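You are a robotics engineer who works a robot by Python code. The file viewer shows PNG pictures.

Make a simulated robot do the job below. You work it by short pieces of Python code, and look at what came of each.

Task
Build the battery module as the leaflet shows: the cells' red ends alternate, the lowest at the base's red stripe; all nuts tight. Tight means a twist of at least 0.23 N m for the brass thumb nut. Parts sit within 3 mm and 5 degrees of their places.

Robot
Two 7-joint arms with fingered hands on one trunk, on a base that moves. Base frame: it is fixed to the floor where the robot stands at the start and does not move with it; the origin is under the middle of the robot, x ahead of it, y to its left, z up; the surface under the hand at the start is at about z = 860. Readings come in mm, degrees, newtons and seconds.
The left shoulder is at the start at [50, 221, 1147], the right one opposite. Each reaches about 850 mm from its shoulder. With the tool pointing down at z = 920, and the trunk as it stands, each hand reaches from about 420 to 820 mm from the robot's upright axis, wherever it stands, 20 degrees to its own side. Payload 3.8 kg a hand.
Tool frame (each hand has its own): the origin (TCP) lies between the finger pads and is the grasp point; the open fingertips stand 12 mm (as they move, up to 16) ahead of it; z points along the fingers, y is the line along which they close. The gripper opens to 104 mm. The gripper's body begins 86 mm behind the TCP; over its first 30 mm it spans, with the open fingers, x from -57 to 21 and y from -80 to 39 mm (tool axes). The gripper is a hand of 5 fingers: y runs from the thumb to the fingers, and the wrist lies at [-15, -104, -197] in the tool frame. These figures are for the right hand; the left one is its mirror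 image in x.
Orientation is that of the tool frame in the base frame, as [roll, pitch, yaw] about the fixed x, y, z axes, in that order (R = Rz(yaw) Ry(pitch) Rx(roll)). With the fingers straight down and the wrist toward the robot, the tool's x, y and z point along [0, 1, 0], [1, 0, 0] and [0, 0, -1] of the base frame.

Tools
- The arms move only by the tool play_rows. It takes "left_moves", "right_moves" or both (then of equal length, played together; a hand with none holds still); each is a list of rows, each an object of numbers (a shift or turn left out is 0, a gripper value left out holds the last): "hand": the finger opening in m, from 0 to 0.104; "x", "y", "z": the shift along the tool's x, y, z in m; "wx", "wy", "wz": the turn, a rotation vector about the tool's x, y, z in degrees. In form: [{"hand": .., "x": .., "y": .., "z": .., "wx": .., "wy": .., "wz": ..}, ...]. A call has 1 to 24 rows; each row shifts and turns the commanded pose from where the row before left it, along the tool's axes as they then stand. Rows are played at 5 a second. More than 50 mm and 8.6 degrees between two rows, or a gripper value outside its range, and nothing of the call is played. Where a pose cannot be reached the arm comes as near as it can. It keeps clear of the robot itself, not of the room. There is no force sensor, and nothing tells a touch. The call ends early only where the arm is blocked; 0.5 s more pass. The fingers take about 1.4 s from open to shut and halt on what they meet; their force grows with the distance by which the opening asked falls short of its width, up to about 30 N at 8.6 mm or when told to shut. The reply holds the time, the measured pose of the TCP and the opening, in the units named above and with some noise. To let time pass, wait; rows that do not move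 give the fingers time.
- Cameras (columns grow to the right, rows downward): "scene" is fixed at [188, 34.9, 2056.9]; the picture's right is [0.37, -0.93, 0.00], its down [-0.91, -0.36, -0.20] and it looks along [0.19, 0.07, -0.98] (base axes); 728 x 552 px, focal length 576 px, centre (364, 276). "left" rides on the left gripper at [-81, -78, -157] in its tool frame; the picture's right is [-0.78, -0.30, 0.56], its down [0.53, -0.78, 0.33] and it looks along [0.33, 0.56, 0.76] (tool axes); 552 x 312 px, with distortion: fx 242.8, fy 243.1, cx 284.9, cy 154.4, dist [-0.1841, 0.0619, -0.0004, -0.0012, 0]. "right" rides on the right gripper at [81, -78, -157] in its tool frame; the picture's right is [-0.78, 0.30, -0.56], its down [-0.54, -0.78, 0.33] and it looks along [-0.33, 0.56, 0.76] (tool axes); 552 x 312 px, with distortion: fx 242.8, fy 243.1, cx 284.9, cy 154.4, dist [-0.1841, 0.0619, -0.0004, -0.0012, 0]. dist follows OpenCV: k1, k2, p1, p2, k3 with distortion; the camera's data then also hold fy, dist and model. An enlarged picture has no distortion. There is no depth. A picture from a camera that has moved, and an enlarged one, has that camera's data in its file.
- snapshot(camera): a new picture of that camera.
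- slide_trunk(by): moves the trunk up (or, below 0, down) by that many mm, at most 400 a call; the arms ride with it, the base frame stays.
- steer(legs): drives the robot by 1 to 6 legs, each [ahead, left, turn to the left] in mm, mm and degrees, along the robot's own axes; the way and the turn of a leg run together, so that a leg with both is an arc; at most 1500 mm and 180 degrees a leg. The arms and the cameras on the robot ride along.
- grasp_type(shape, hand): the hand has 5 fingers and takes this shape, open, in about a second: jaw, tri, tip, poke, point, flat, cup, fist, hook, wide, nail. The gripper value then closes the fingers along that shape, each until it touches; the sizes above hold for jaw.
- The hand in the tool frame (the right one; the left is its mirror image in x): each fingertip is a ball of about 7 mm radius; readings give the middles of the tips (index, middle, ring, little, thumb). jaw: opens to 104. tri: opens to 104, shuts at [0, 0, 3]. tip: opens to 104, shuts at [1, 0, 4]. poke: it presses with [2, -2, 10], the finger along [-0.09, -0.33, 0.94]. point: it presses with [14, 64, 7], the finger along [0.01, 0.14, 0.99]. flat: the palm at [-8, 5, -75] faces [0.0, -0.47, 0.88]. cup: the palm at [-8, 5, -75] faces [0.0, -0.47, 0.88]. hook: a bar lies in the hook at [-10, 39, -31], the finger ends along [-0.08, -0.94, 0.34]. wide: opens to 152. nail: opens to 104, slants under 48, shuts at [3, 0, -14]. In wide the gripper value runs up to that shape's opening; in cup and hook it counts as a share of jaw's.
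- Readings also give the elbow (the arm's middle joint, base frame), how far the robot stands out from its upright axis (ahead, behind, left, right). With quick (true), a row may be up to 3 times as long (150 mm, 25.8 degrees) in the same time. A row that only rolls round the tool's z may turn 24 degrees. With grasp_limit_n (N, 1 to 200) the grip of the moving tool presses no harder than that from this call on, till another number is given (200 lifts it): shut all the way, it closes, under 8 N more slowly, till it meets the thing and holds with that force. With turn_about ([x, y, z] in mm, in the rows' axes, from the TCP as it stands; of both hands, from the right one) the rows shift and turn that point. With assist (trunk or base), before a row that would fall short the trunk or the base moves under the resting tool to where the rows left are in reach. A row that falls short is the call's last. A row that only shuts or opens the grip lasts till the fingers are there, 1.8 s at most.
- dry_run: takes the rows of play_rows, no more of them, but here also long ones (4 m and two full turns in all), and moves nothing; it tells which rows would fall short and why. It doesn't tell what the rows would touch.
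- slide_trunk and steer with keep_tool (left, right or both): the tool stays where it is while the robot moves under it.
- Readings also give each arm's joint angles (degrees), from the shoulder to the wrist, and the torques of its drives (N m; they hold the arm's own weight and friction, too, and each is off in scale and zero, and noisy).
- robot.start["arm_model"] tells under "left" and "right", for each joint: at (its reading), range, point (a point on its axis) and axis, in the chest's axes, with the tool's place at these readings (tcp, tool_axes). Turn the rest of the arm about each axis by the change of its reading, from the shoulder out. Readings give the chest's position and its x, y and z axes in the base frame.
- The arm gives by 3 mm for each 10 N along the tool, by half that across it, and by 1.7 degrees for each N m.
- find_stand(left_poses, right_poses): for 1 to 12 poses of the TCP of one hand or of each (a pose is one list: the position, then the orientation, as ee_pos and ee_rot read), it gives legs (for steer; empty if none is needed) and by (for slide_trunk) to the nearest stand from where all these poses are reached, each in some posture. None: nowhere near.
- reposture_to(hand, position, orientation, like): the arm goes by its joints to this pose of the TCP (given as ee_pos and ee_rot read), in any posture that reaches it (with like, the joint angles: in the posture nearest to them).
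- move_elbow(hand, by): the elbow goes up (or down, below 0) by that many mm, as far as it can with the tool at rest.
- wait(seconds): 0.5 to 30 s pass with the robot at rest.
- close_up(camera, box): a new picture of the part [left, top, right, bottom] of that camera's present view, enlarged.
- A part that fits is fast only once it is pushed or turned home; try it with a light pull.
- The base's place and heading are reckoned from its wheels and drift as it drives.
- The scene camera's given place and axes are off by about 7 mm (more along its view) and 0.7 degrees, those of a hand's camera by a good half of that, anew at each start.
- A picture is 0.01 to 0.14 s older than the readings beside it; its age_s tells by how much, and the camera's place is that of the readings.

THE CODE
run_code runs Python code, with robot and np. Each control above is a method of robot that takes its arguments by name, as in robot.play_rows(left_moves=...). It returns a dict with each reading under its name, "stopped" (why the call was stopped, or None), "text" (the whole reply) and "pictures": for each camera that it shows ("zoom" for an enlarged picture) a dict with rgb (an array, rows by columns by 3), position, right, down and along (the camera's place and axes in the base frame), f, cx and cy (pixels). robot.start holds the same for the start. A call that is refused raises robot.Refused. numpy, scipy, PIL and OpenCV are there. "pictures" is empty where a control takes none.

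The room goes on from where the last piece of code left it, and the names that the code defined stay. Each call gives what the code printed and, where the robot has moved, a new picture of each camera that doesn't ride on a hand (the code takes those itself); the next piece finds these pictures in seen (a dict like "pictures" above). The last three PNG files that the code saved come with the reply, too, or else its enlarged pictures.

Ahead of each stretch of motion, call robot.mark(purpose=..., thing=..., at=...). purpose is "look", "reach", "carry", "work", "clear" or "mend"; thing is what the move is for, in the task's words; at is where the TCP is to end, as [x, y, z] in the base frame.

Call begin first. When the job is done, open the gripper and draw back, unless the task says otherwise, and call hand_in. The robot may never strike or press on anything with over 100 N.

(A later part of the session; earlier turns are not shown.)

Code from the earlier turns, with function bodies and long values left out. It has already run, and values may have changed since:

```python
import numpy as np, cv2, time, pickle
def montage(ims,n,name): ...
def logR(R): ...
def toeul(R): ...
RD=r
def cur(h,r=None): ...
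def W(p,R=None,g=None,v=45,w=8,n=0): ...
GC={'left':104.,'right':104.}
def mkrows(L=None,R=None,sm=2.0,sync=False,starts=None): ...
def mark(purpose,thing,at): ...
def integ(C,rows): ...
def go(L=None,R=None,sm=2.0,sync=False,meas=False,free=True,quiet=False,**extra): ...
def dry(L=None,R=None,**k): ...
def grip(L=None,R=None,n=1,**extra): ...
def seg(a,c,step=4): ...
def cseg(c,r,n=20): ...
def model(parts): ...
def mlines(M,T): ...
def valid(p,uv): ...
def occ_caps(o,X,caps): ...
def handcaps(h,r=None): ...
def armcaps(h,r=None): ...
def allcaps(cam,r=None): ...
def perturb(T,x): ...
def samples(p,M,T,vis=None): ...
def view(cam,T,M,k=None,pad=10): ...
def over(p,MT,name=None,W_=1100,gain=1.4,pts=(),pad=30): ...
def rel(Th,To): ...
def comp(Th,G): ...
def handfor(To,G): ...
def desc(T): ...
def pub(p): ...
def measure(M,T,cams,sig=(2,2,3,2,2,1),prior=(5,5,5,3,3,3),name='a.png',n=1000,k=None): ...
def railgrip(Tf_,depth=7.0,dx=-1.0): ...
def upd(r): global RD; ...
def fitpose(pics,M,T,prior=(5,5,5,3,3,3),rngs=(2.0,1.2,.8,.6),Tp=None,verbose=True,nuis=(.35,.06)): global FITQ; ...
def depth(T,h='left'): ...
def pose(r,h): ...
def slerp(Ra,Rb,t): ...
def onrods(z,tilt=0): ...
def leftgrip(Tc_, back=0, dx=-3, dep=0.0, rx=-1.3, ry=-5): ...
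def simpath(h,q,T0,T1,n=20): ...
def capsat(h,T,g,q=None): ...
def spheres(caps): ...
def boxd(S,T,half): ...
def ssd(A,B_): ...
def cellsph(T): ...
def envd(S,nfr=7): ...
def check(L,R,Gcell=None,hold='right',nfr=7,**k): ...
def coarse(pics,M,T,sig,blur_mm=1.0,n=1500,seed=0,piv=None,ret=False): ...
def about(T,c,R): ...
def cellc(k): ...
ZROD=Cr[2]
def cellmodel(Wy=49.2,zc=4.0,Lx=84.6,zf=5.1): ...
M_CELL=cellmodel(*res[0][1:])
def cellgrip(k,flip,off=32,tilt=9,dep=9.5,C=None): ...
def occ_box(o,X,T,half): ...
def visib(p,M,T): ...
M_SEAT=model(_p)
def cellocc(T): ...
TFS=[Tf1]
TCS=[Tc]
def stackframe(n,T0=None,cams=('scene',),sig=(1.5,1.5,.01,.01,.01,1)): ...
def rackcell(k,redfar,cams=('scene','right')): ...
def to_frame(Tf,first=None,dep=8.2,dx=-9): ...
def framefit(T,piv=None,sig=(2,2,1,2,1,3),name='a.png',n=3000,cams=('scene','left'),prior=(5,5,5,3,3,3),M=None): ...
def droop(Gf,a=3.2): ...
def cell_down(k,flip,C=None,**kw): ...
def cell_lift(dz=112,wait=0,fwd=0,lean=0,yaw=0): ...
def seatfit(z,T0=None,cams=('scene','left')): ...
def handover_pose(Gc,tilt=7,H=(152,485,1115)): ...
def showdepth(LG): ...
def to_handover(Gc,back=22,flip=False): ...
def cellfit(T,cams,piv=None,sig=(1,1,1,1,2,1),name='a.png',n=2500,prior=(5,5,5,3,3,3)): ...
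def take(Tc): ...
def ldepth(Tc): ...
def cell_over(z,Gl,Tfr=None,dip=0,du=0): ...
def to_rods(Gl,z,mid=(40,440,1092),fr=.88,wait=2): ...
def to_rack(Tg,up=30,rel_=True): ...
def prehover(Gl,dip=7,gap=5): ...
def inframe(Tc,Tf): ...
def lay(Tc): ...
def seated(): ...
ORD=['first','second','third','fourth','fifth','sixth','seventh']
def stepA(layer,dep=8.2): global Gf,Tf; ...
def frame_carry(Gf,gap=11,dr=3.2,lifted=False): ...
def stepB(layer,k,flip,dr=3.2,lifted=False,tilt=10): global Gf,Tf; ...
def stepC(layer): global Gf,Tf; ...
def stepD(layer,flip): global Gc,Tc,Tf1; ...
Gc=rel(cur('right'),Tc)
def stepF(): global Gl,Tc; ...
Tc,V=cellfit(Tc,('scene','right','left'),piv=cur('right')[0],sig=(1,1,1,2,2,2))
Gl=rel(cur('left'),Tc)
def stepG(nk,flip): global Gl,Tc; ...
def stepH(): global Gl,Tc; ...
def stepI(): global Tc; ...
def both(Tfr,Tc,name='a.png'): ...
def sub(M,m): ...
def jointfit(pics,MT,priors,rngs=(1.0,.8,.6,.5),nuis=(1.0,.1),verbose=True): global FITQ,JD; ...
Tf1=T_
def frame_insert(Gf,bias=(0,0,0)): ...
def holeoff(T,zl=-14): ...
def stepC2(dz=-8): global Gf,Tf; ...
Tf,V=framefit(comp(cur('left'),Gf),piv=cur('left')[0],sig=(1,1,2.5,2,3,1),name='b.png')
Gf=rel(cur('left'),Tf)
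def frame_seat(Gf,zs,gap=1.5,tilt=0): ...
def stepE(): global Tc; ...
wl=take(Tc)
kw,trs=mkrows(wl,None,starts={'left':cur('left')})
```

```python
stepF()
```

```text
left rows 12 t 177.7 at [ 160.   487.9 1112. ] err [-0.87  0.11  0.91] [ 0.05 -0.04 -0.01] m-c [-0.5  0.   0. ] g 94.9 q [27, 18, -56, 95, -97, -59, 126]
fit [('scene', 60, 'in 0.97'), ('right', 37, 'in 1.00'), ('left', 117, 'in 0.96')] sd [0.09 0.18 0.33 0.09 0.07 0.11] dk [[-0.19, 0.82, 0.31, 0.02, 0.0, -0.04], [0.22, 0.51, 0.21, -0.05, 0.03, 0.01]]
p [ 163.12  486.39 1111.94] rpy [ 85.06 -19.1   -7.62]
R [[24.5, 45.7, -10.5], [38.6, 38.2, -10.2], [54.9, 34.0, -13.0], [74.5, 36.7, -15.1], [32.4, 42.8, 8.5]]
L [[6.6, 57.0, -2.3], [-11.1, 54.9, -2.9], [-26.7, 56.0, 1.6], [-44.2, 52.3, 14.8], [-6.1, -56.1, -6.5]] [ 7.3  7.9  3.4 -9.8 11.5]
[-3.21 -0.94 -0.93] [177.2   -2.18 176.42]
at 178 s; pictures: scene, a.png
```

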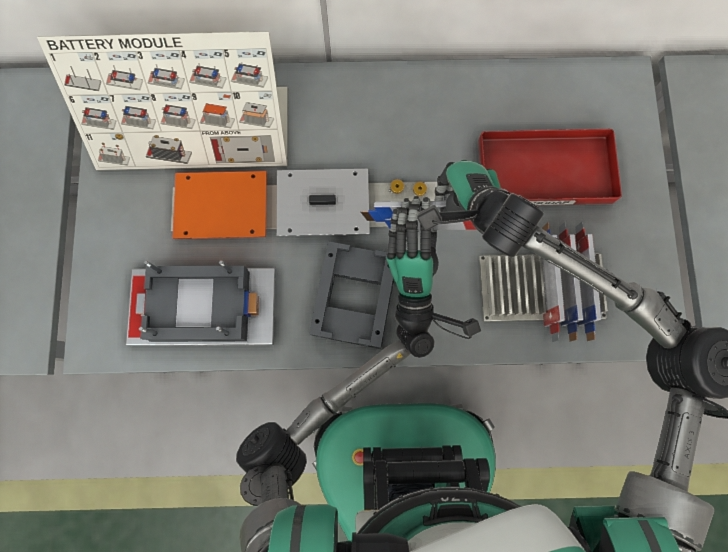

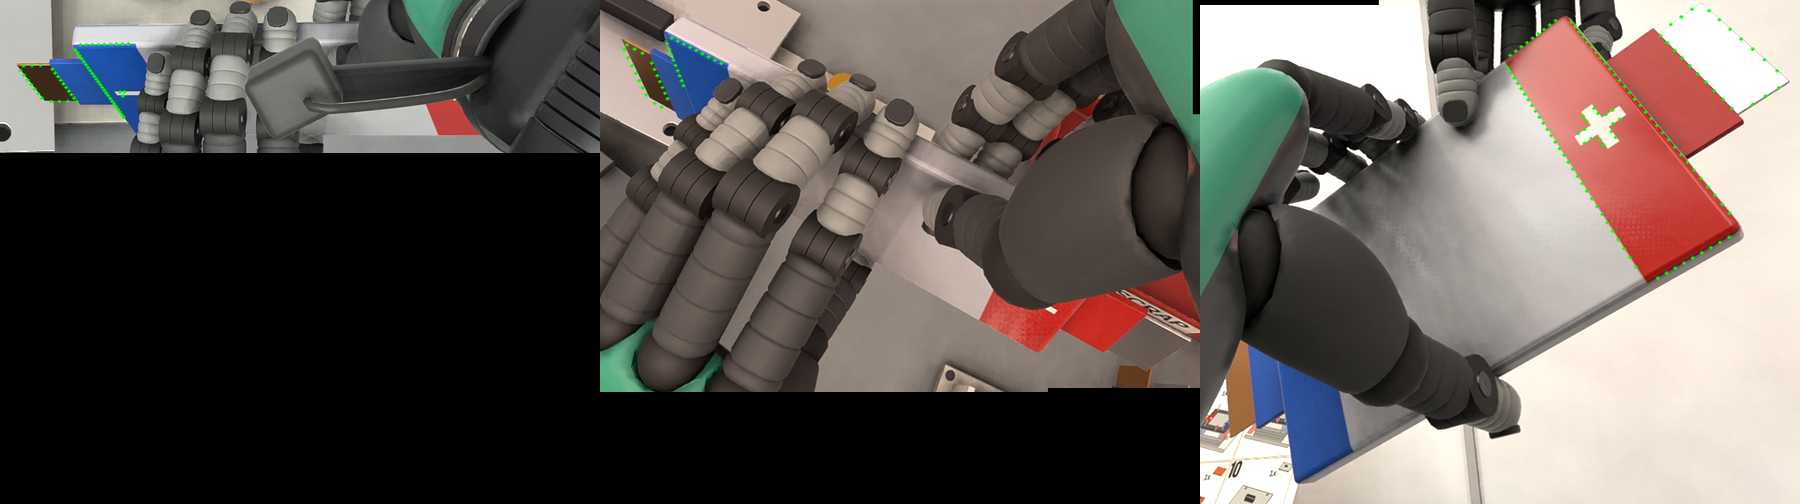

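```python
def regripL(dep=7.8,rx=-2.0,dx=1.5):
    global Tc,Gl
    Tl=leftgrip(Tc,0,dx=dx,dep=dep,rx=rx,ry=-5); print(Tl[0]-cur('left')[0],np.degrees(logR(Tl[1]@cur('left')[1].T)))
    wl=[W(None,g=93,n=.01),W(None,g=105,n=1.5),W(*Tl,n=1.5,w=4),W(None,n=1),W(None,g=92,n=.5),W(None,g=0,n=.01),W(None,n=2)]
    mark('mend',ORD[len(TFS)-1]+' cell',Tl[0]); go(wl,meas='left',free=False,sm=1.0)
    Tc,V=cellfit(Tc,('scene','right','left'),piv=cur('right')[0],sig=(1,1,1,2,2,2)); print('R',depth(Tc,'right')); print('L',depth(Tc),ldepth(Tc)); Gl=rel(cur('left'),Tc); print(Gl[0],toeul(Gl[1]))
regripL(dx=0.5)
```

```text
[ 4.04  1.17 -0.08] [-0.58 -3.65 -2.85]
left rows 8 t 179.9 at [ 164.9  488.4 1112.2] err [ 0.87 -0.67  0.37] [-0.04  0.07  0.12] m-c [ 0.3 -0.6  0.4] g 93.7 q [27, 18, -56, 95, -96, -59, 130]
fit [('scene', 63, 'in 0.97'), ('right', 42, 'in 1.00'), ('left', 117, 'in 0.96')] sd [0.1  0.18 0.33 0.07 0.08 0.11] dk [[-0.42, 0.08, 0.1, 0.01, -0.01, -0.01], [0.41, 0.53, 0.18, -0.04, 0.03, 0.01]]
p [ 164.42  487.34 1111.71] rpy [ 86.5  -20.54  -8.95]
R [[23.9, 45.0, -9.9], [37.8, 37.1, -9.8], [54.7, 32.3, -9.8], [73.5, 34.7, -15.5], [32.2, 42.2, 8.9]]
L [[6.8, 55.1, -4.0], [-9.1, 54.3, -4.6], [-24.6, 55.1, -2.0], [-41.9, 48.0, 10.5], [-0.6, -56.8, -4.0]] [ 9.   9.6  7.  -5.5  9. ]
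[ 0.4  -0.46 -1.14] [179.1   -3.55 178.56]
at 180 s; pictures: scene, a.png
```

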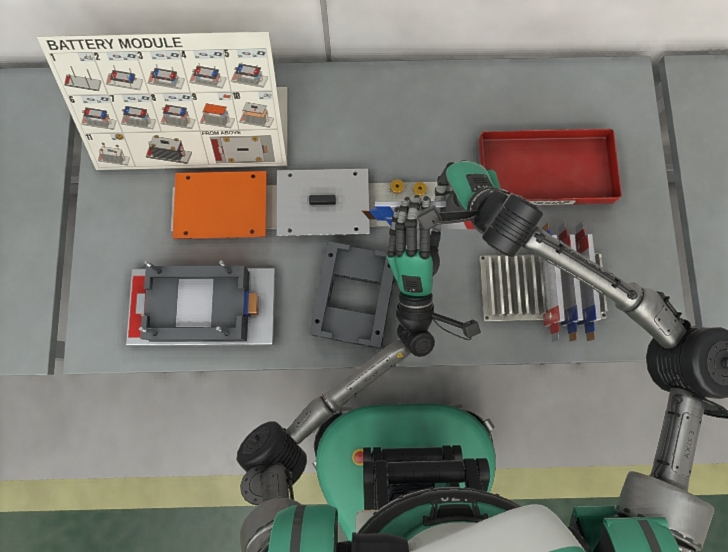

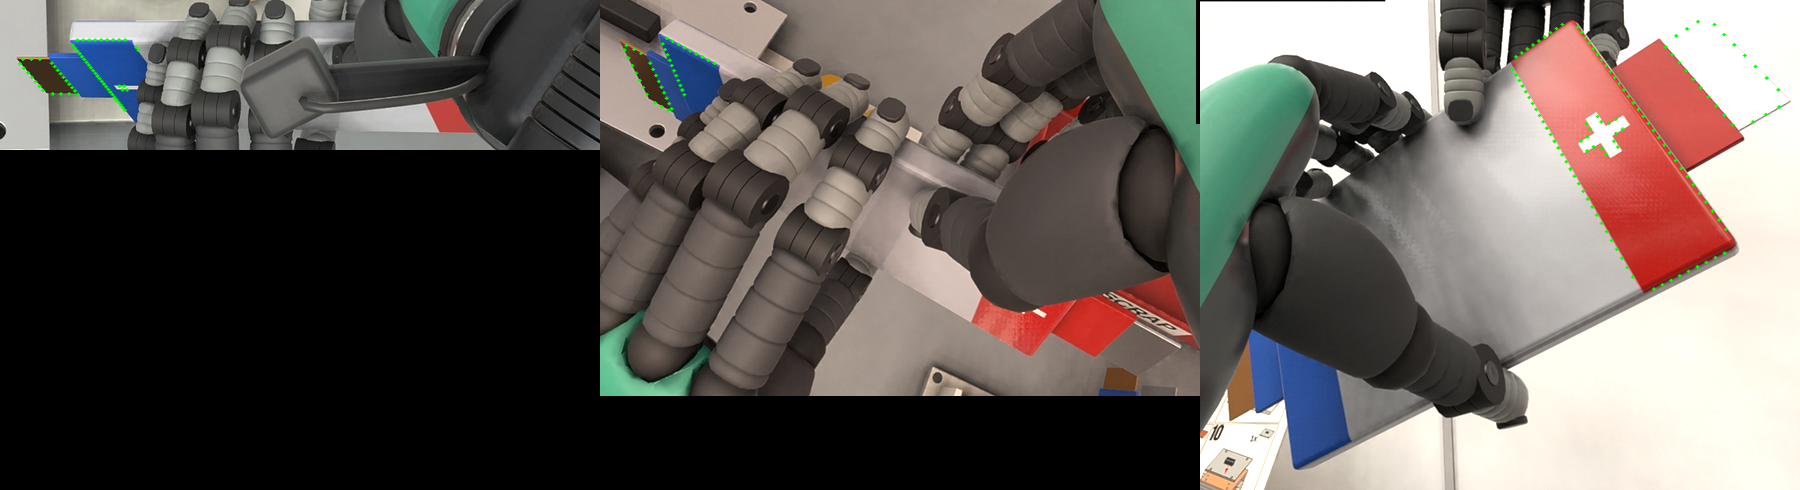

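```python
GC['right']=24
check(to_rods(Gl,1040),to_rack(cellgrip(3,False,tilt=10)),Gl,'left',nfr=3)
```

```text
left rows 23 [-12.  67.  25. 107.  71. -67.   4.] marg 16.0 minj6 48.0 step 17.0 e 0.0
right rows 23 [ 67.  46. -61.  64. 108. -91. -72.] marg 24.0 minj6 75.0 step 11.0 e 0.0
{'hands': (6, 0), 'l_rods': (52, 18), 'r_rack': (8, 22), 'cell_other': (1, 0), 'c_rods': (28, 22)}
at 180 s; pictures: none, as the robot has not moved
```

```python
stepG(3,False)
```

```text
left rows 23 [-12.  67.  25. 107.  71. -67.   4.] marg 16.0 minj6 48.0 step 17.0 e 0.0
right rows 23 [ 67.  46. -61.  64. 108. -91. -72.] marg 24.0 minj6 75.0 step 11.0 e 0.0
{'hands': (6, 0), 'l_rods': (52, 18), 'r_rack': (8, 22), 'cell_other': (1, 0), 'c_rods': (28, 22)}
left rows 23 t 186.6 at [-290.6  382.4 1039.7] err [-0.62  1.74  0.84] [ 0.1   0.03 -0.11] m-c [-0.5  1.5  0.6] g 95.8 q [-12, 68, 25, 106, 72, -66, 4]
right rows 23 t 186.6 at [424.5 432.7 991.6] err [-0.41 -1.24  0.66] [ 0.02  0.23 -0.01] m-c [-0.4 -1.   0.6] g 19.7 q [67, 46, -61, 64, 109, -91, -72]
fit [('scene', 124, 'in 1.00'), ('left', 117, 'in 0.86')] sd [0.1  0.09 0.33 0.17 0.08 0.04] dk [[0.71, 0.75, -0.11, -0.02, 0.0, 0.02]]
p [-292.12  382.1  1036.93] rpy [ 0.25  2.74 -2.31]
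L [[8.7, 54.7, 0.1], [-8.6, 54.4, -1.8], [-25.4, 54.5, 0.9], [-41.9, 47.6, 12.3], [0.8, -57.0, 0.5]] [ 4.9  6.8  4.1 -7.3  4.5]
[ 1.65 -0.47  2.69] [179.23  -6.26 179.11] [[-83.5, -50.9, 91.8], [-82.5, 49.1, 91.4], [86.2, -52.7, 100.0], [87.3, 47.2, 99.6]]
at 187 s; pictures: scene, a.png
```

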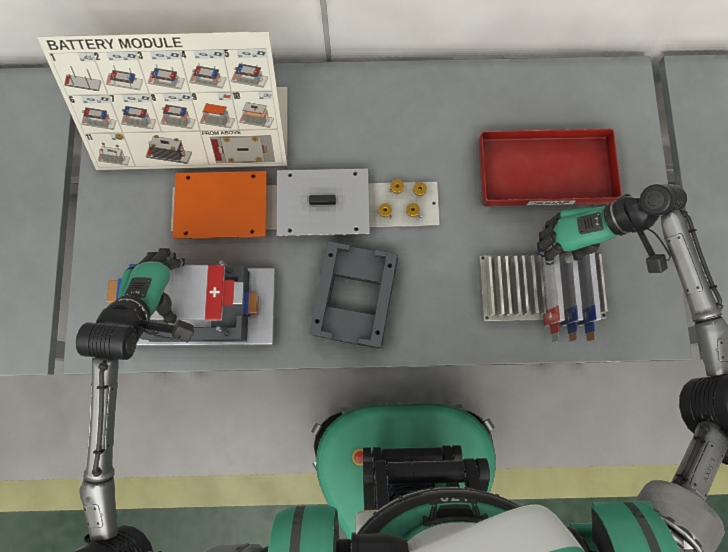

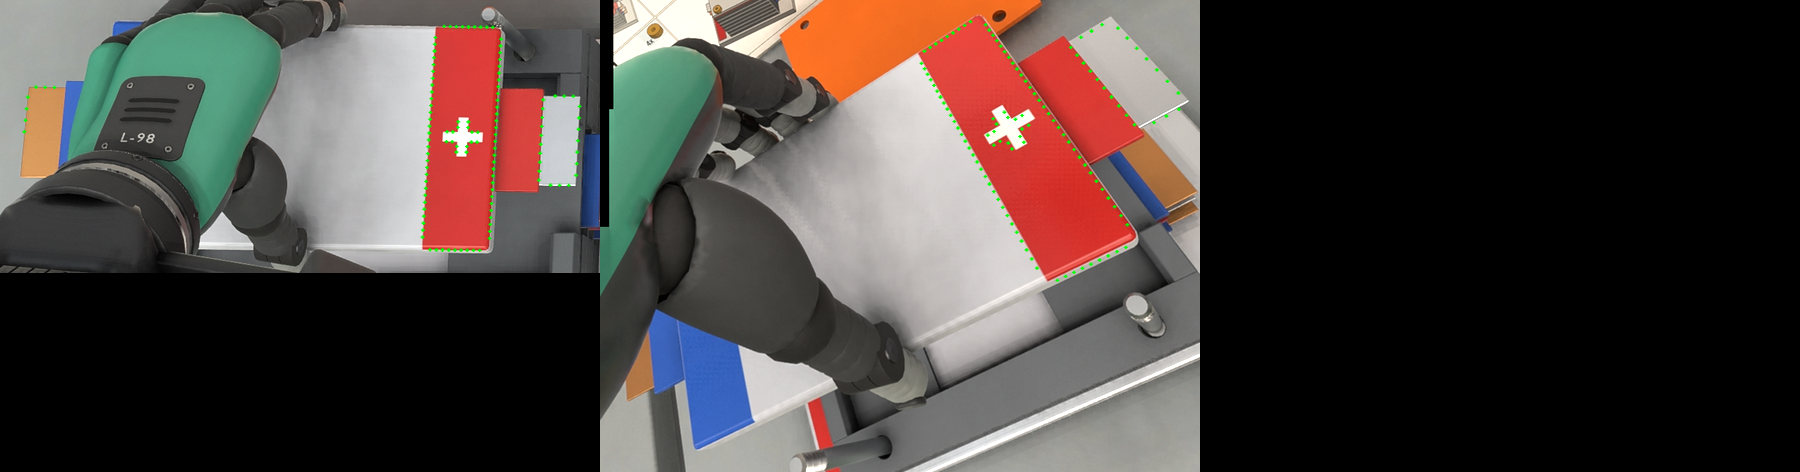

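```python
stepH()
```

```text
left rows 7 t 188.4 at [-289.   382.3  960.2] err [-0.76  1.74  0.9 ] [ 0.21 -0.05  0.26] m-c [-0.6  1.5  0.8] g 95.1 q [-15, 65, 17, 106, 61, -57, 6]
fit [('scene', 134, 'in 0.99'), ('left', 117, 'in 0.80')] sd [0.1  0.09 0.35 0.18 0.09 0.04] dk [[0.38, 0.56, 0.2, -0.0, 0.0, 0.01]]
p [-289.9   380.84  958.63] rpy [ 0.48  4.61 -0.93]
L [[7.0, 55.6, -1.7], [-9.0, 55.6, -2.9], [-25.6, 55.8, 0.5], [-41.8, 49.1, 12.7], [-0.4, -55.9, -0.5]] [ 6.7  7.9  4.5 -7.7  5.5]
[ 0.77 -1.55  1.54] [179.48  -3.92 178.6 ] [[-84.3, -51.8, 10.9], [-85.5, 48.2, 10.1], [85.2, -49.5, 24.7], [83.9, 50.5, 23.8]]
at 188 s; pictures: scene, a.png
```

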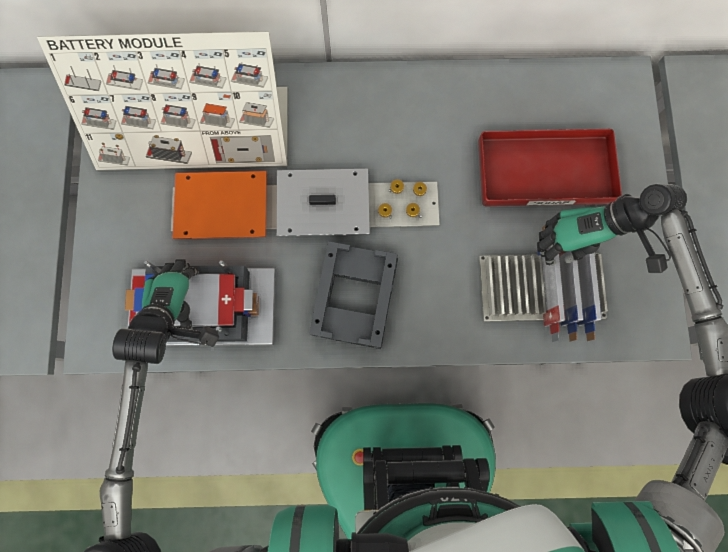

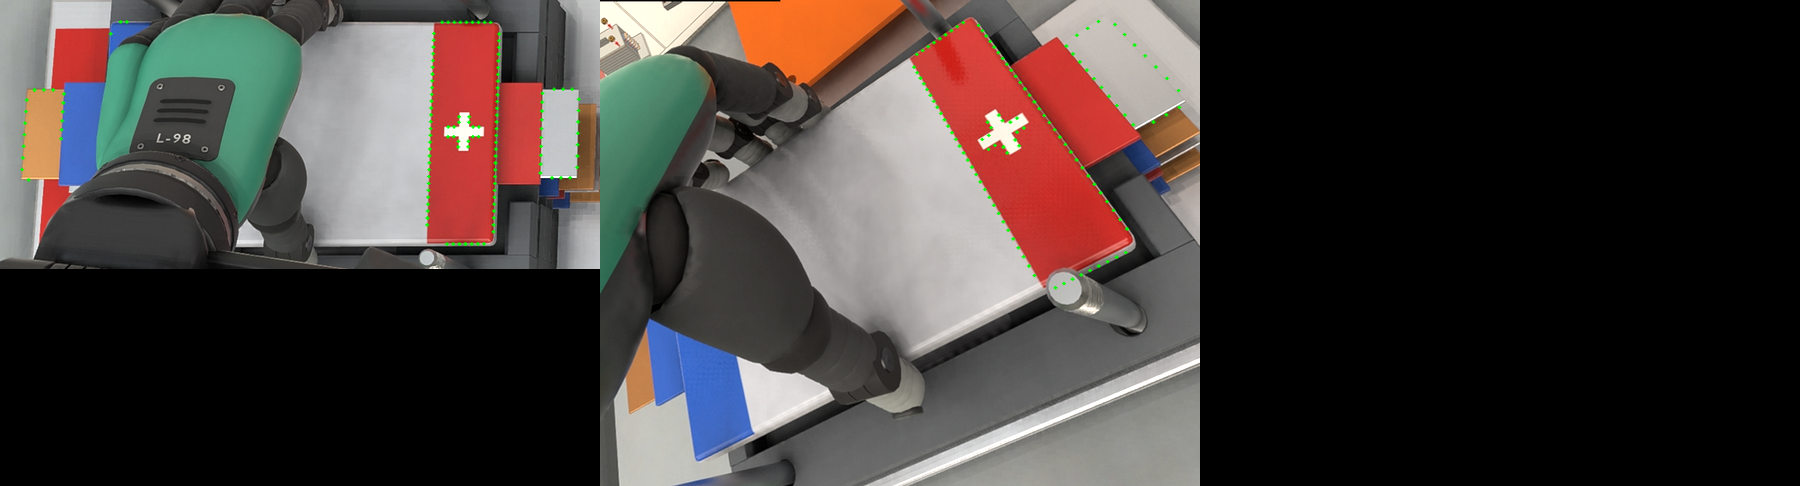

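```python
def lay(Tc,dip=7.5):
    Th0=cur('left'); G=rel(Th0,Tc); Rf=Tf1[1]; tl=np.array(RD['left_fingertips'])
    Tt=cell_over(Tf1[0][2]+15,G,dip=dip); C=np.array(inframe(Tt,Tf1)); Tt=(Tt[0]+Rf@[-84.4-C[:2,0].mean(),-C[:,1].mean(),0],Tt[1])
    Th=handfor(Tt,G); low=(((Th[0]+tl@Th[1].T)-Tf1[0])@Rf)[:,2]-[7,7,7,7,8]; dz=min(low.min()-1.0,C[:,2].min()+9.5)
    pe=Th[0]-[0,0,dz]; zl=C[:,2].min()-dz; pa=pe+[0,0,max(2-zl,2)]; 
    if pa[2]>Th0[0][2]-.5: pa[2]=Th0[0][2]-.5
    print('low end',round(zl,1),'move',(pe-Th0[0]).round(1),np.degrees(logR(Th[1]@Th0[1].T)).round(1),'via',(pa-Th0[0]).round(1))
    return [W(pa,Th[1],n=1.5,v=4,w=2),W(pe,v=5),W(None,n=1.5),W(None,g=88,n=.01),W(None,g=109,n=2.5),W(None,n=1)]
def stepI():
    global Tc,Tf1
    go(lay(Tc),meas='left',free=False)
    C0=cell_over(Tf1[0][2]-6.5,Gl); Ms=dict(X=np.vstack([M_SEAT['X'],M_SEAT['X']*[1.25,1,1]])); V=[view(c,Tf1,Ms) for c in('scene','left')]
    C0=coarse(V,M_CELL,C0,(1,1,2,1,1,.5),n=2000); T0=coarse(V,M_SEAT,Tf1,(.7,.7,.01,.01,.01,.4),n=600,blur_mm=.6)
    T,Tc=jointfit(V,[(M_SEAT,T0),(M_CELL,C0)],[(3,3,.3,.02,.02,2),(3,3,3,2,2,2)],rngs=(1.5,1,.8,.6,.5)); C=np.array(inframe(Tc,T)); print(desc(T),desc(Tc),C.tolist())
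    montage([over(v,[(M_SEAT,T),(M_CELL,Tc)],W_=900) for v in V],2,'a.png')
    assert C[:,2].max()<-9.5 and min(FITQ)>.7; TCS.append(Tc); Tf1=T; print('cells',len(TCS))
stepI()
```

```text
low end -5.5 move [  0.3  -0.6 -11.8] [-0.4  2.9 -0.7] via [ 0.3 -0.6 -4.3]
left rows 11 t 196.3 at [-288.7  381.3  947.8] err [ 0.05 -0.42 -0.51] [-0.2   0.1  -0.19] m-c [-0.6  1.1  0.3] g 105.0 q [-15, 65, 14, 106, 58, -56, 7]
joint [('scene', 0, 131, '1.00'), ('scene', 1, 125, '1.00'), ('left', 0, 178, '0.87'), ('left', 1, 127, '0.86')] cost 68.0 dk [[0.52, -0.53, 2.12, -0.28, 0.07, 0.05]]
p [-290.31  380.48  936.14] rpy [  0.     0.02 178.31] p [-290.16  379.95  931.35] rpy [-0.77 -0.1  -1.67] [[-85.2, -49.4, -10.3], [-85.2, 50.6, -9.0], [84.8, -49.4, -10.6], [84.8, 50.6, -9.2]]
Traceback (most recent call last):
  File "code123", line 17, in <module>
    stepI()
    ~~~~~^^
  File "code123", line 16, in stepI
    assert C[:,2].max()<-9.5 and min(FITQ)>.7; TCS.append(Tc); Tf1=T; print('cells',len(TCS))
           ^^^^^^^^^^^^^^^^^^^^^^^^^^^^^^^^^^
AssertionError
at 196 s; pictures: scene, a.png
```

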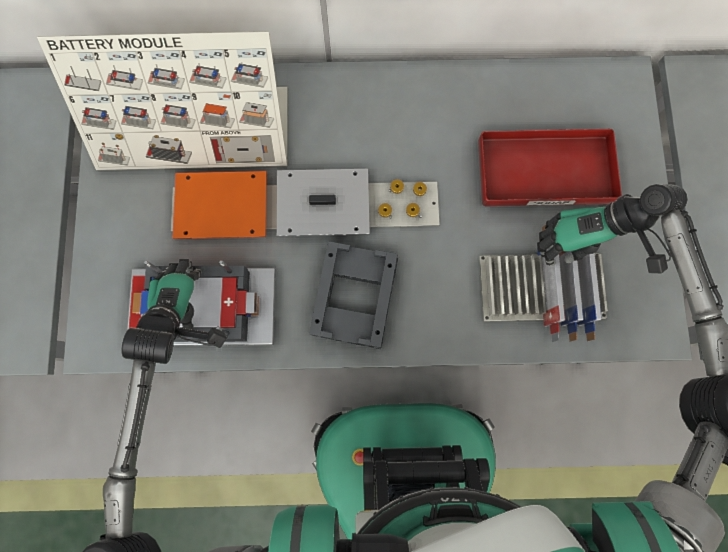

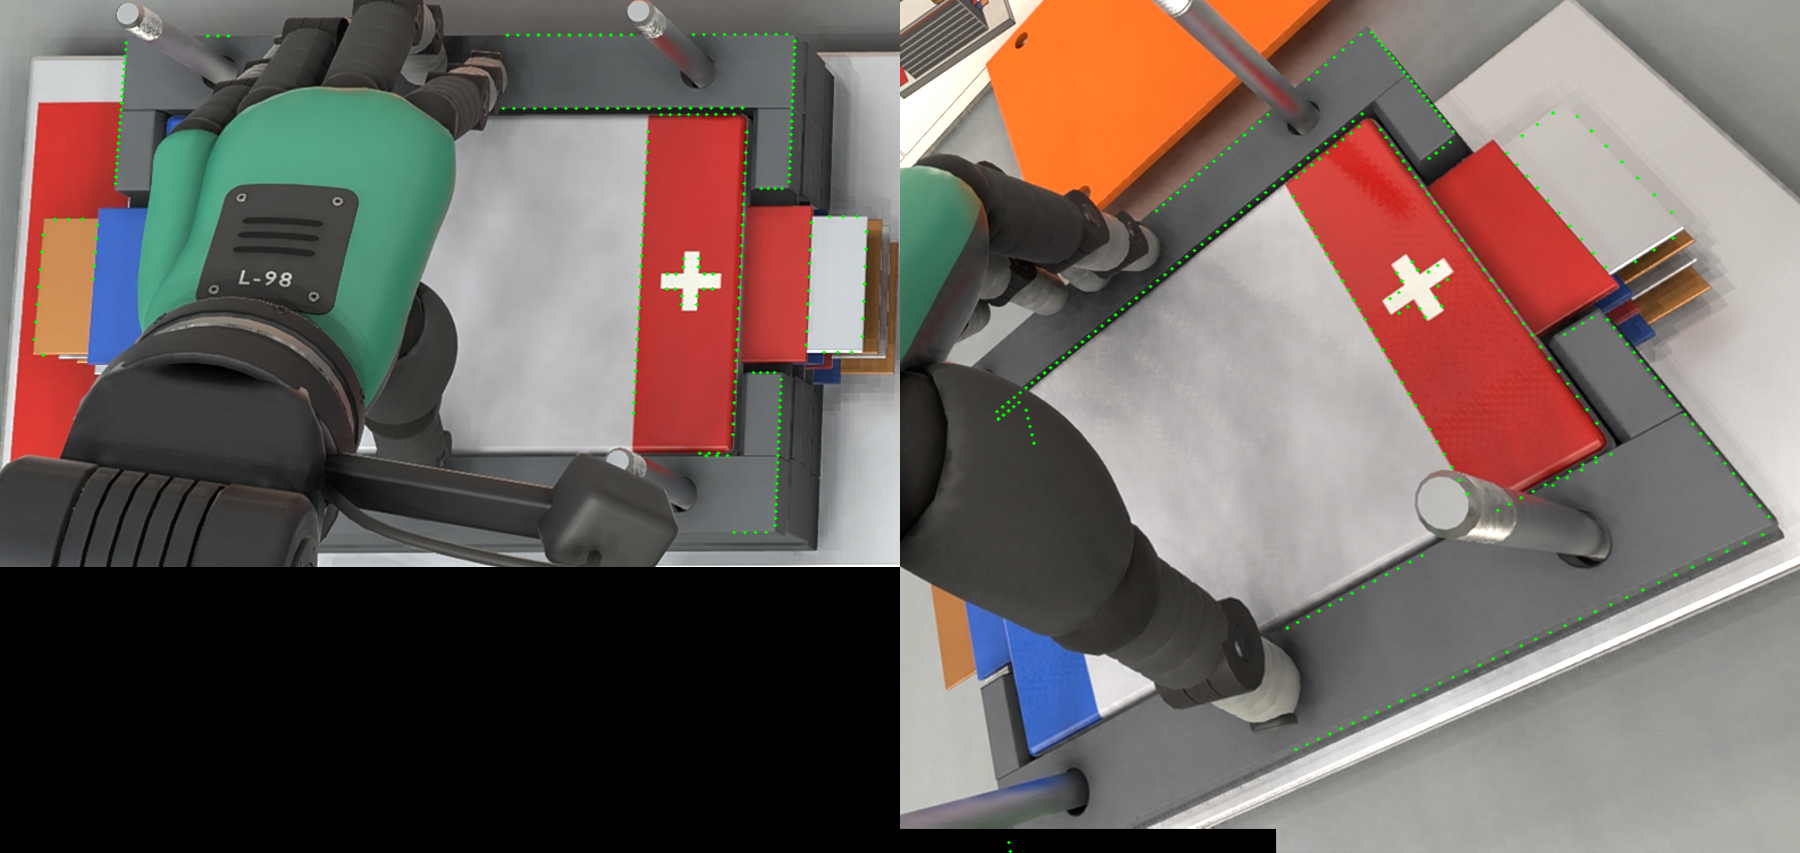

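```python
def seatcheck(name='a.png'):
    C0=cell_over(Tf1[0][2]-6.5,Gl); Ms=dict(X=np.vstack([M_SEAT['X'],M_SEAT['X']*[1.25,1,1]])); V=[view(c,Tf1,Ms) for c in('scene','left')]
    C0=coarse(V[:1],M_CELL,C0,(1,1,.01,.01,.01,.5),n=800); T0=coarse(V[:1],M_SEAT,Tf1,(.7,.7,.01,.01,.01,.4),n=600,blur_mm=.6)
    Mi=sub(M_SEAT,np.abs(M_SEAT['X'][:,1])<72.5); res=[]
    for rng in((.8,.6,.5,.4),(1.4,1,.8,.6,.5,.4)):
        T,C=jointfit(V,[(Mi,T0),(M_CELL,C0)],[(3,3,.3,.02,.02,2),(3,3,3,2,2,2)],rngs=rng,nuis=(.7,.08)); res.append((np.mean(FITQ),T,C,min(FITQ))); print(desc(T),desc(C),inframe(C,T))
    q,T,C,mq=max(res,key=lambda x:x[0]); montage([over(v,[(Mi,T),(M_CELL,C)],W_=900) for v in V],2,name); return T,C,mq
T_,C_,mq=seatcheck()
```

```text
joint [('scene', 0, 101, '1.00'), ('scene', 1, 124, '0.98'), ('left', 0, 121, '0.87'), ('left', 1, 126, '0.98')] cost 38.6 dk [[0.02, 0.44, 0.7, -0.02, -0.03, -0.01]]
p [-290.29  380.44  936.24] rpy [ -0.01   0.03 178.29] p [-290.41  380.27  930.36] rpy [-0.23  0.   -1.67] [[-84.8, -49.9, -11.1], [-84.9, 50.1, -10.7], [85.2, -49.7, -11.0], [85.1, 50.3, -10.6]]
joint [('scene', 0, 101, '1.00'), ('scene', 1, 125, '0.98'), ('left', 0, 121, '0.88'), ('left', 1, 126, '0.98')] cost 38.1 dk [[0.02, 0.45, 0.69, -0.02, -0.02, -0.0]]
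p [-290.3   380.44  936.23] rpy [ -0.01   0.03 178.29] p [-290.4   380.25  930.4 ] rpy [-0.26 -0.   -1.66] [[-84.9, -49.9, -11.1], [-84.9, 50.1, -10.6], [85.1, -49.7, -11.0], [85.1, 50.3, -10.6]]
at 196 s; pictures: a.png
```

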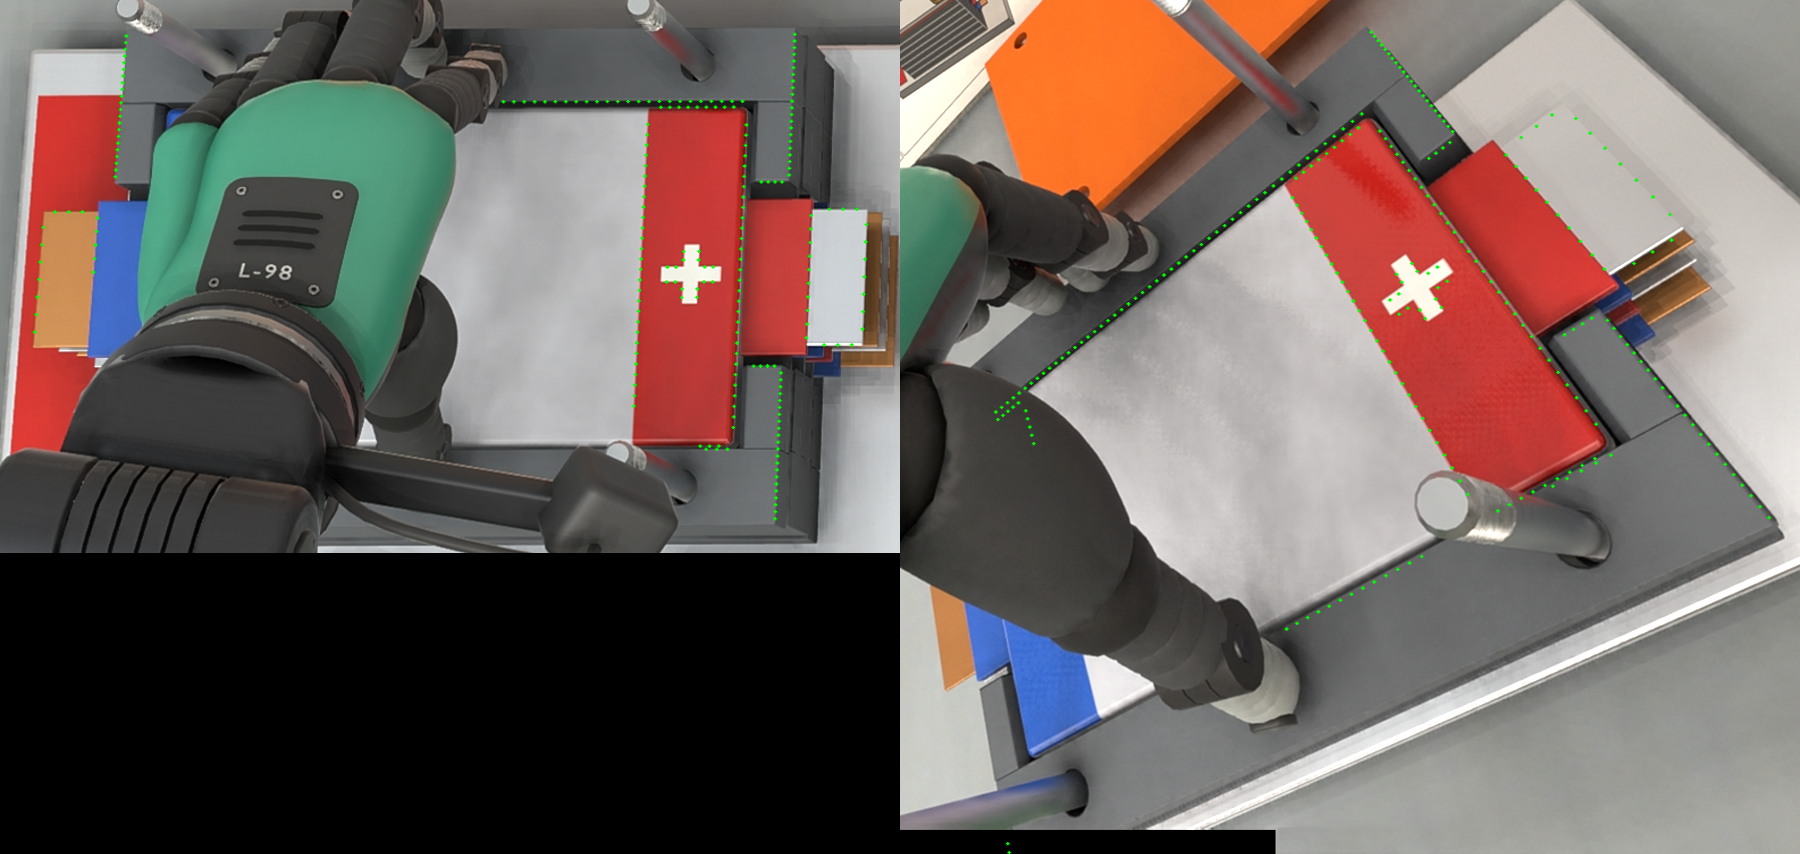

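```python
def stepI():
    global Tc,Tf1
    go(lay(Tc),meas='left',free=False)
    T,Tc,mq=seatcheck(); C=np.array(inframe(Tc,T))
    assert C[:,2].max()<-9.5 and mq>.7; TCS.append(Tc); Tf1=T; print('cells',len(TCS))
TCS.append(C_); Tf1=T_; print(len(TCS),len(TFS))
Tk,_=rackcell(3,False)
stepA(5)
```

```text
4 4
fit [('scene', 133, 'in 0.91'), ('right', 121, 'in 0.91')] sd [0.15 0.06 0.41 0.07 0.07 0.07] dk [[0.87, -0.31, 0.08, 0.03, -0.05, 0.03]]
p [424.64 401.35 917.16] rpy [ 90.01   0.08 -90.57] off [-0.93 -0.1  -0.36] top [-0.94 -0.17 -0.36]
fit [('scene', 48, 'in 1.00')] sd [0.05 0.07 0.19 0.02 0.02 0.03] dk []
fit [('scene', 284, 'in 0.91')] sd [0.02 0.05 0.17 0.02 0.02 0.02] dk []
p [ 27.35 393.29 903.71] rpy [-0.01  0.01 77.57]
left rows 20 [ 45.  29. -48.  85.  80. -85. -63.] marg 28.0 minj6 57.0 step 17.0 e 0.0
right rows 20 [ 68.  46. -61.  64. 108. -91. -72.] marg 24.0 minj6 91.0 step 0.0 e 0.0
{'l_rods': (17, 0), 'l_stack': (-15, 19), 'l_table': (22, 19), 'r_rack': (8, 19)}
left rows 20 t 200.6 at [ 87.6 370.9 898.1] err [ 1.37 -0.48 -0.69] [-0.03 -0.16 -0.01] m-c [ 1.2 -0.4 -0.5] g 41.9 q [43, 29, -46, 85, 79, -86, -63]
[[-15.5, -90.5, -10.6], [2.1, -90.6, -12.6], [18.3, -90.7, -8.7], [34.1, -94.3, 1.5], [-9.5, -35.4, -6.5]]
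left t 202.1 g 19.1 tips [[-5.0, 14.9, 4.1], [11.3, 17.1, 3.9], [27.9, 15.4, -0.2], [41.7, 11.6, -12.0], [0.3, -18.9, 3.0]] at [ 87.7 371.7 899.2]
fit [('scene', 111, 'in 1.00'), ('left', 80, 'in 0.93')] sd [0.04 0.06 0.45 0.15 0.28 0.03] dk [[0.96, 0.26, 0.18, 0.02, -0.01, -0.03]]
p [ 26.38 393.74 902.48] rpy [ 0.2   0.62 77.78]
G [  8.31 -64.73  -0.17] [176.89   3.35  -0.17] [[-13.8, -79.3, -7.8], [2.5, -81.5, -8.7], [19.3, -80.0, -5.4], [33.8, -76.9, 5.7], [-8.3, -45.6, -5.2]]
at 202 s; pictures: scene, a.png
```

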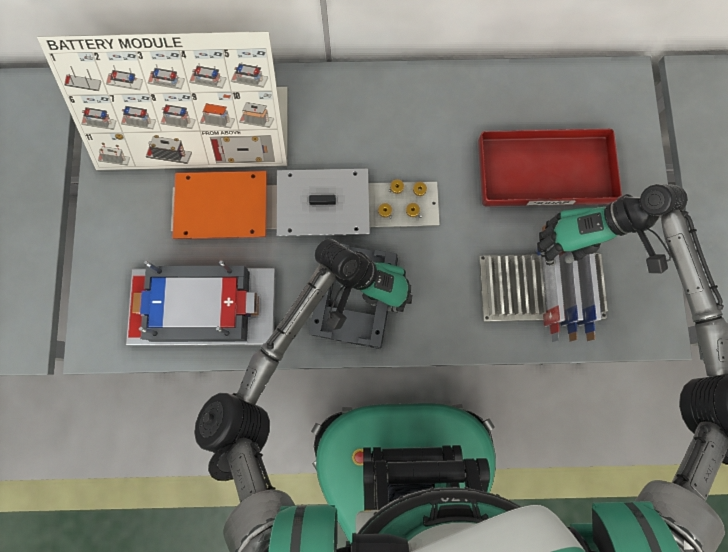

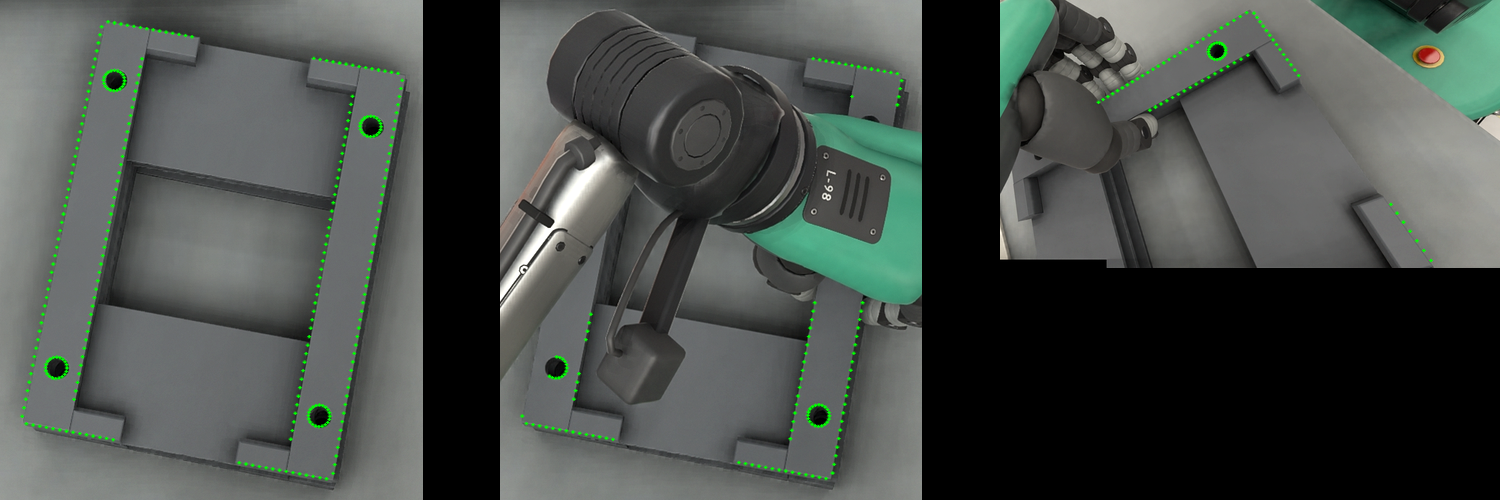

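```python
def cell_down(k,flip,C=None,**kw):
    Tg=cellgrip(k,flip,C=C,dep=CDEP,off=COFF,**kw); return [W(Tg[0]+[0,0,20],Tg[1],17,v=10),W(Tg[0],v=6)]
CDEP=10.7; COFF=31
stepB(5,3,False)
```

```text
left rows 22 [ 33.  65. -17.  89.  68. -74.   6.] marg 23.0 minj6 74.0 step 7.0 e 0.0
right rows 22 [ 65.  45. -62.  62. 108. -88. -75.] marg 25.0 minj6 88.0 step 1.0 e 0.0
{'l_rods': (34, 16), 'l_stack': (-4, 0), 'l_table': (24, 0), 'r_rack': (-24, 6)}
left rows 22 t 207.0 at [-279.1  445.  1032.4] err [ 0.29 -0.35  0.14] [0.09 0.22 0.  ] m-c [ 0.2 -0.3  0.1] g 15.0 q [32, 66, -17, 90, 68, -74, 6]
right rows 22 t 207.0 at [423.4 433.2 958.8] err [-0.54  0.41 -0.59] [-0.02  0.27 -0.09] m-c [-0.4  0.3 -0.5] g 18.3 q [65, 45, -61, 62, 108, -88, -75]
fit [('scene', 187, 'in 0.99'), ('left', 86, 'in 0.95')] sd [0.09 0.05 0.29 0.13 0.11 0.03] dk [[0.81, -0.65, -0.06, -0.02, 0.01, 0.0]]
p [-288.87  382.76 1034.58] rpy [  -1.22    1.61 -179.09]
G [  7.92 -62.37   4.14] [172.42   1.25  -2.61] [[-16.5, -76.0, -8.5], [-0.2, -74.6, -9.4], [16.8, -77.4, -5.6], [31.3, -76.4, 6.8], [-9.3, -45.4, -4.4]]
R [[-25.4, 38.7, 16.8], [-41.8, 35.6, 17.1], [-58.4, 37.7, 19.1], [-75.9, 46.4, 20.4], [-31.5, 38.9, -13.5]]
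off [ 0.8  1.8 -0.8]
lowest hole over rod 6.9
at 207 s; pictures: scene, a.png
```

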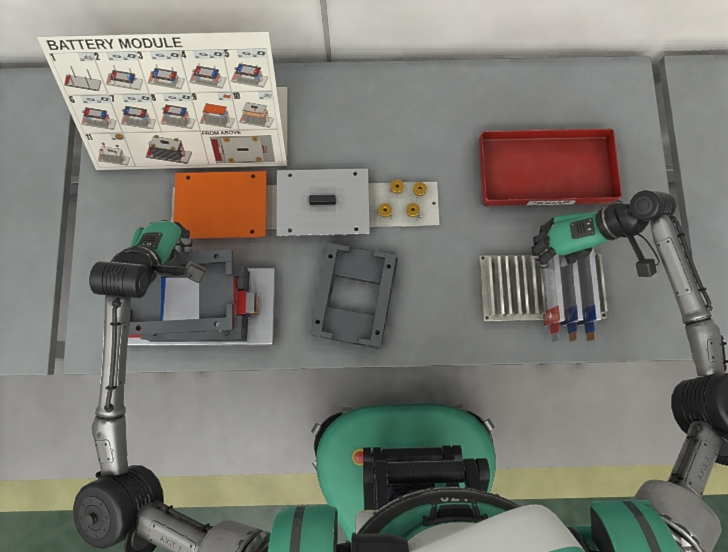

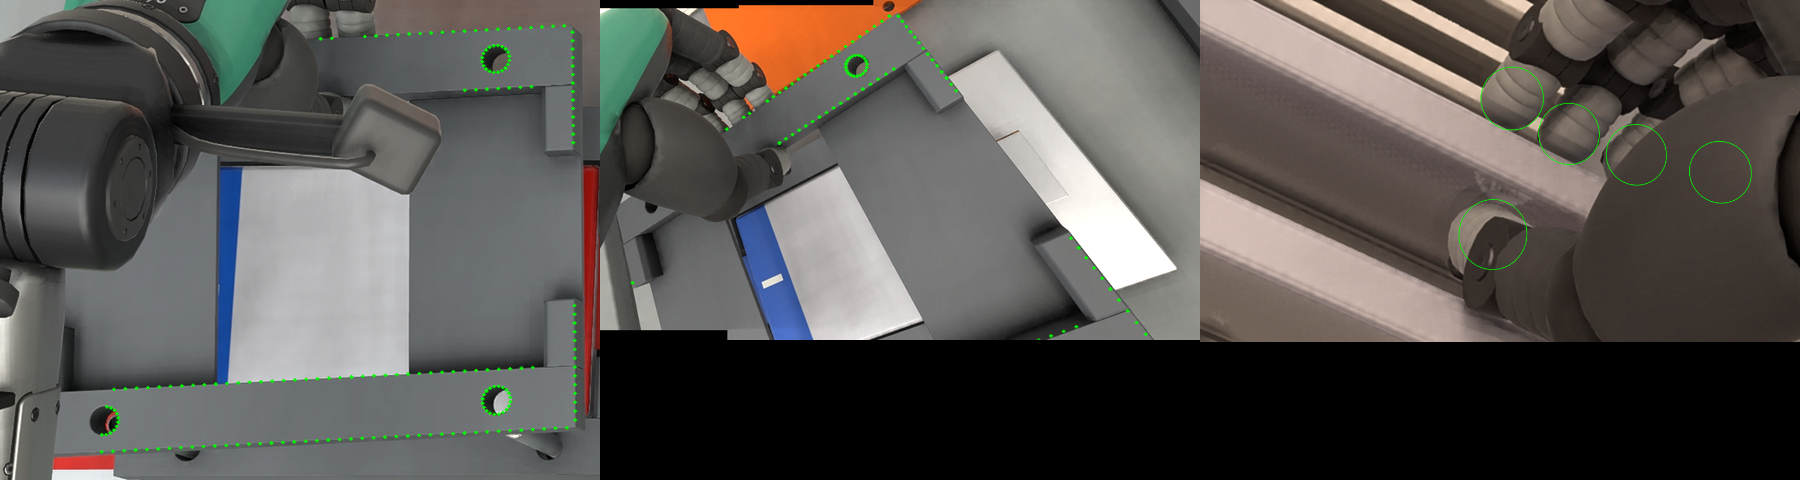

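```python
def frame_insert(Gf,bias=(.5,0,0)):
    bias=np.array(bias); a=handfor(onrods(ZROD+18.5),Gf); c=handfor(onrods(ZROD+3),Gf)
    return [W(a[0]+bias,a[1],v=4,w=1),W(c[0]+bias,c[1],v=5)]
stepC(5); print(holeoff(Tf))
```

```text
left rows 9 t 208.9 at [-276.1  443.9 1010.9] err [0.79 1.28 1.29] [-0.16 -0.37 -0.01] m-c [0.9 1.  1.3] g 15.5 q [32, 65, -18, 89, 68, -73, 4]
right rows 9 t 208.9 at [423.3 433.  959.8] err [-0.46  0.07  0.5 ] [-0.1   0.26  0.43] m-c [-0.5  0.1  0.5] g 5.0 q [65, 44, -61, 62, 107, -89, -75]
[[4.5, 8.8, 4.2], [-10.1, 8.5, 3.2], [-27.7, 8.1, 0.2], [-42.9, 8.2, -11.2], [0.1, -11.8, 3.3]] 5.0
fit [('scene', 166, 'in 0.96'), ('left', 83, 'in 0.96')] sd [0.09 0.07 0.36 0.16 0.11 0.03] dk [[1.5, 0.81, 0.03, -0.0, 0.01, 0.0]]
p [-288.75  381.36 1014.75] rpy [  0.23   0.27 178.55]
G [  8.2  -63.25   4.29] [172.5    1.34  -2.73] [[-17.9, -76.9, -8.4], [-0.7, -75.4, -9.2], [16.3, -78.3, -5.5], [30.8, -77.4, 6.9], [-9.7, -46.3, -4.3]]
holes [ -9.7 -10.2  -9.1  -9.6]
[[  1.09   0.24  -9.73]
 [  0.88   0.24 -10.23]
 [  1.1    0.49  -9.08]
 [  0.88   0.49  -9.58]]
at 209 s; pictures: scene, b.png
```

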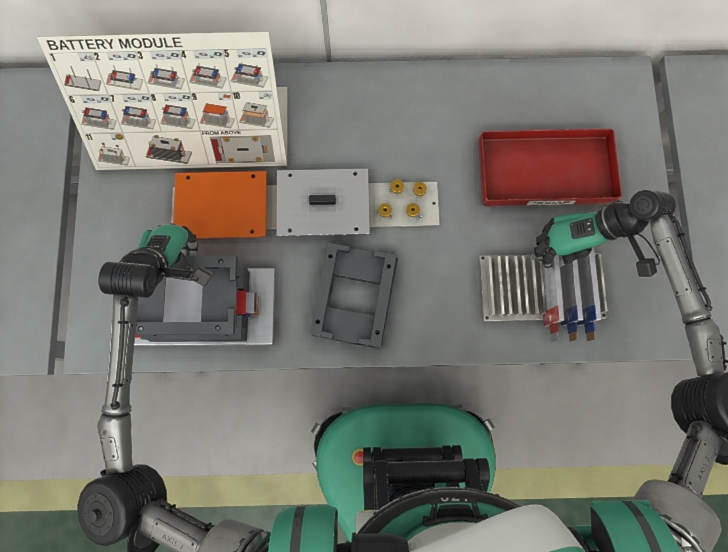

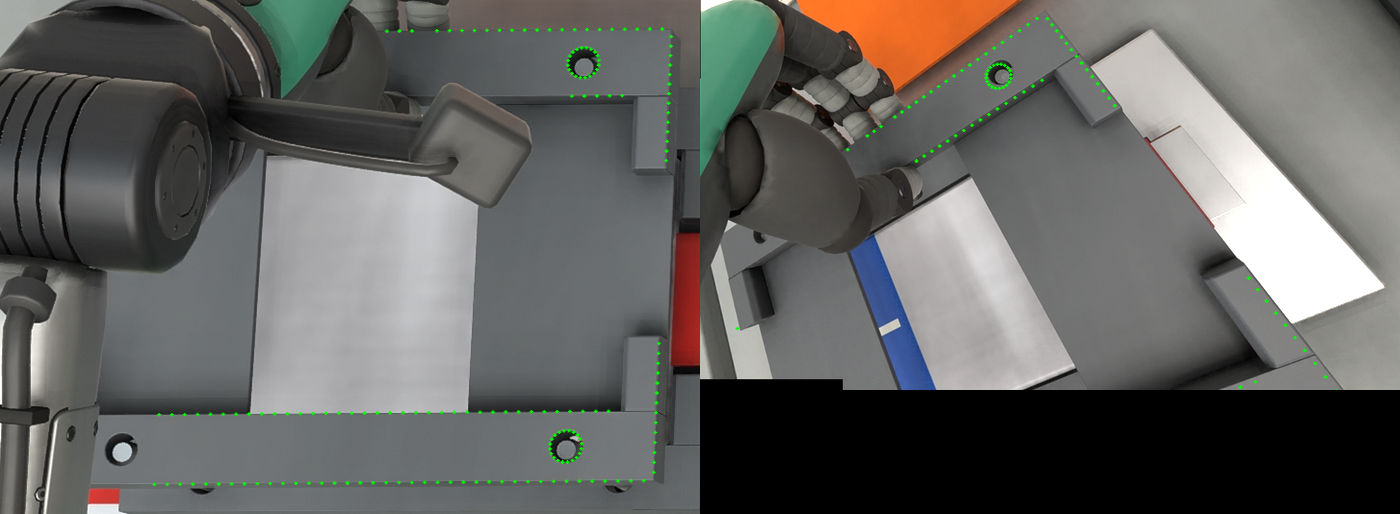

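```python
def stepC2(dz=-8,bias=(0,-.25,0)):
    global Tf,Gf
    z0=Tf[0][2]; e=holeoff(Tf)[:,:2].mean(0); ex=np.r_[-np.sign(e)*np.clip(np.abs(e)-1.1,0,.3),0]+bias
    a=handfor(onrods(min(z0,ZROD+2)),Gf); c=handfor(onrods(ZROD+dz),Gf)
    go([W(a[0]+ex,a[1],n=1.5),W(c[0]+ex,c[1],v=3.5)],meas='left',free=False,sm=1.0)
    Tf,V=framefit(comp(cur('left'),Gf),piv=cur('left')[0],sig=(1,1,2.5,2,2,1),name='b.png'); Gf=rel(cur('left'),Tf); print('G',Gf[0],toeul(Gf[1]),depth(Tf))
    H=holeoff(Tf); print(H); assert H[:,2].max()<-18 and min(FITQ)>.75
stepC2()
```

```text
left rows 6 t 210.5 at [-278.9  442.6  998.3] err [-2.03 -0.57 -0.4 ] [0.06 0.19 0.15] m-c [-1.1  0.4  0.9] g 15.5 q [30, 65, -18, 89, 67, -71, 3]
fit [('scene', 163, 'in 0.93'), ('left', 83, 'in 0.86')] sd [0.09 0.08 0.59 0.2  0.34 0.05] dk [[1.05, 0.27, -0.14, 0.02, 0.0, 0.1]]
p [-291.24  381.31  996.92] rpy [ -1.25   0.19 178.6 ]
G [  8.12 -61.36   9.15] [171.3    0.96  -2.68] [[-17.6, -75.6, -5.0], [-0.4, -74.1, -5.7], [16.6, -77.0, -1.9], [31.0, -76.4, 10.6], [-10.4, -45.1, -0.2]]
[[ -1.35   0.5  -29.08]
 [ -1.68   0.48 -26.36]
 [ -1.34   0.87 -28.6 ]
 [ -1.67   0.85 -25.89]]
at 211 s; pictures: scene, b.png
```

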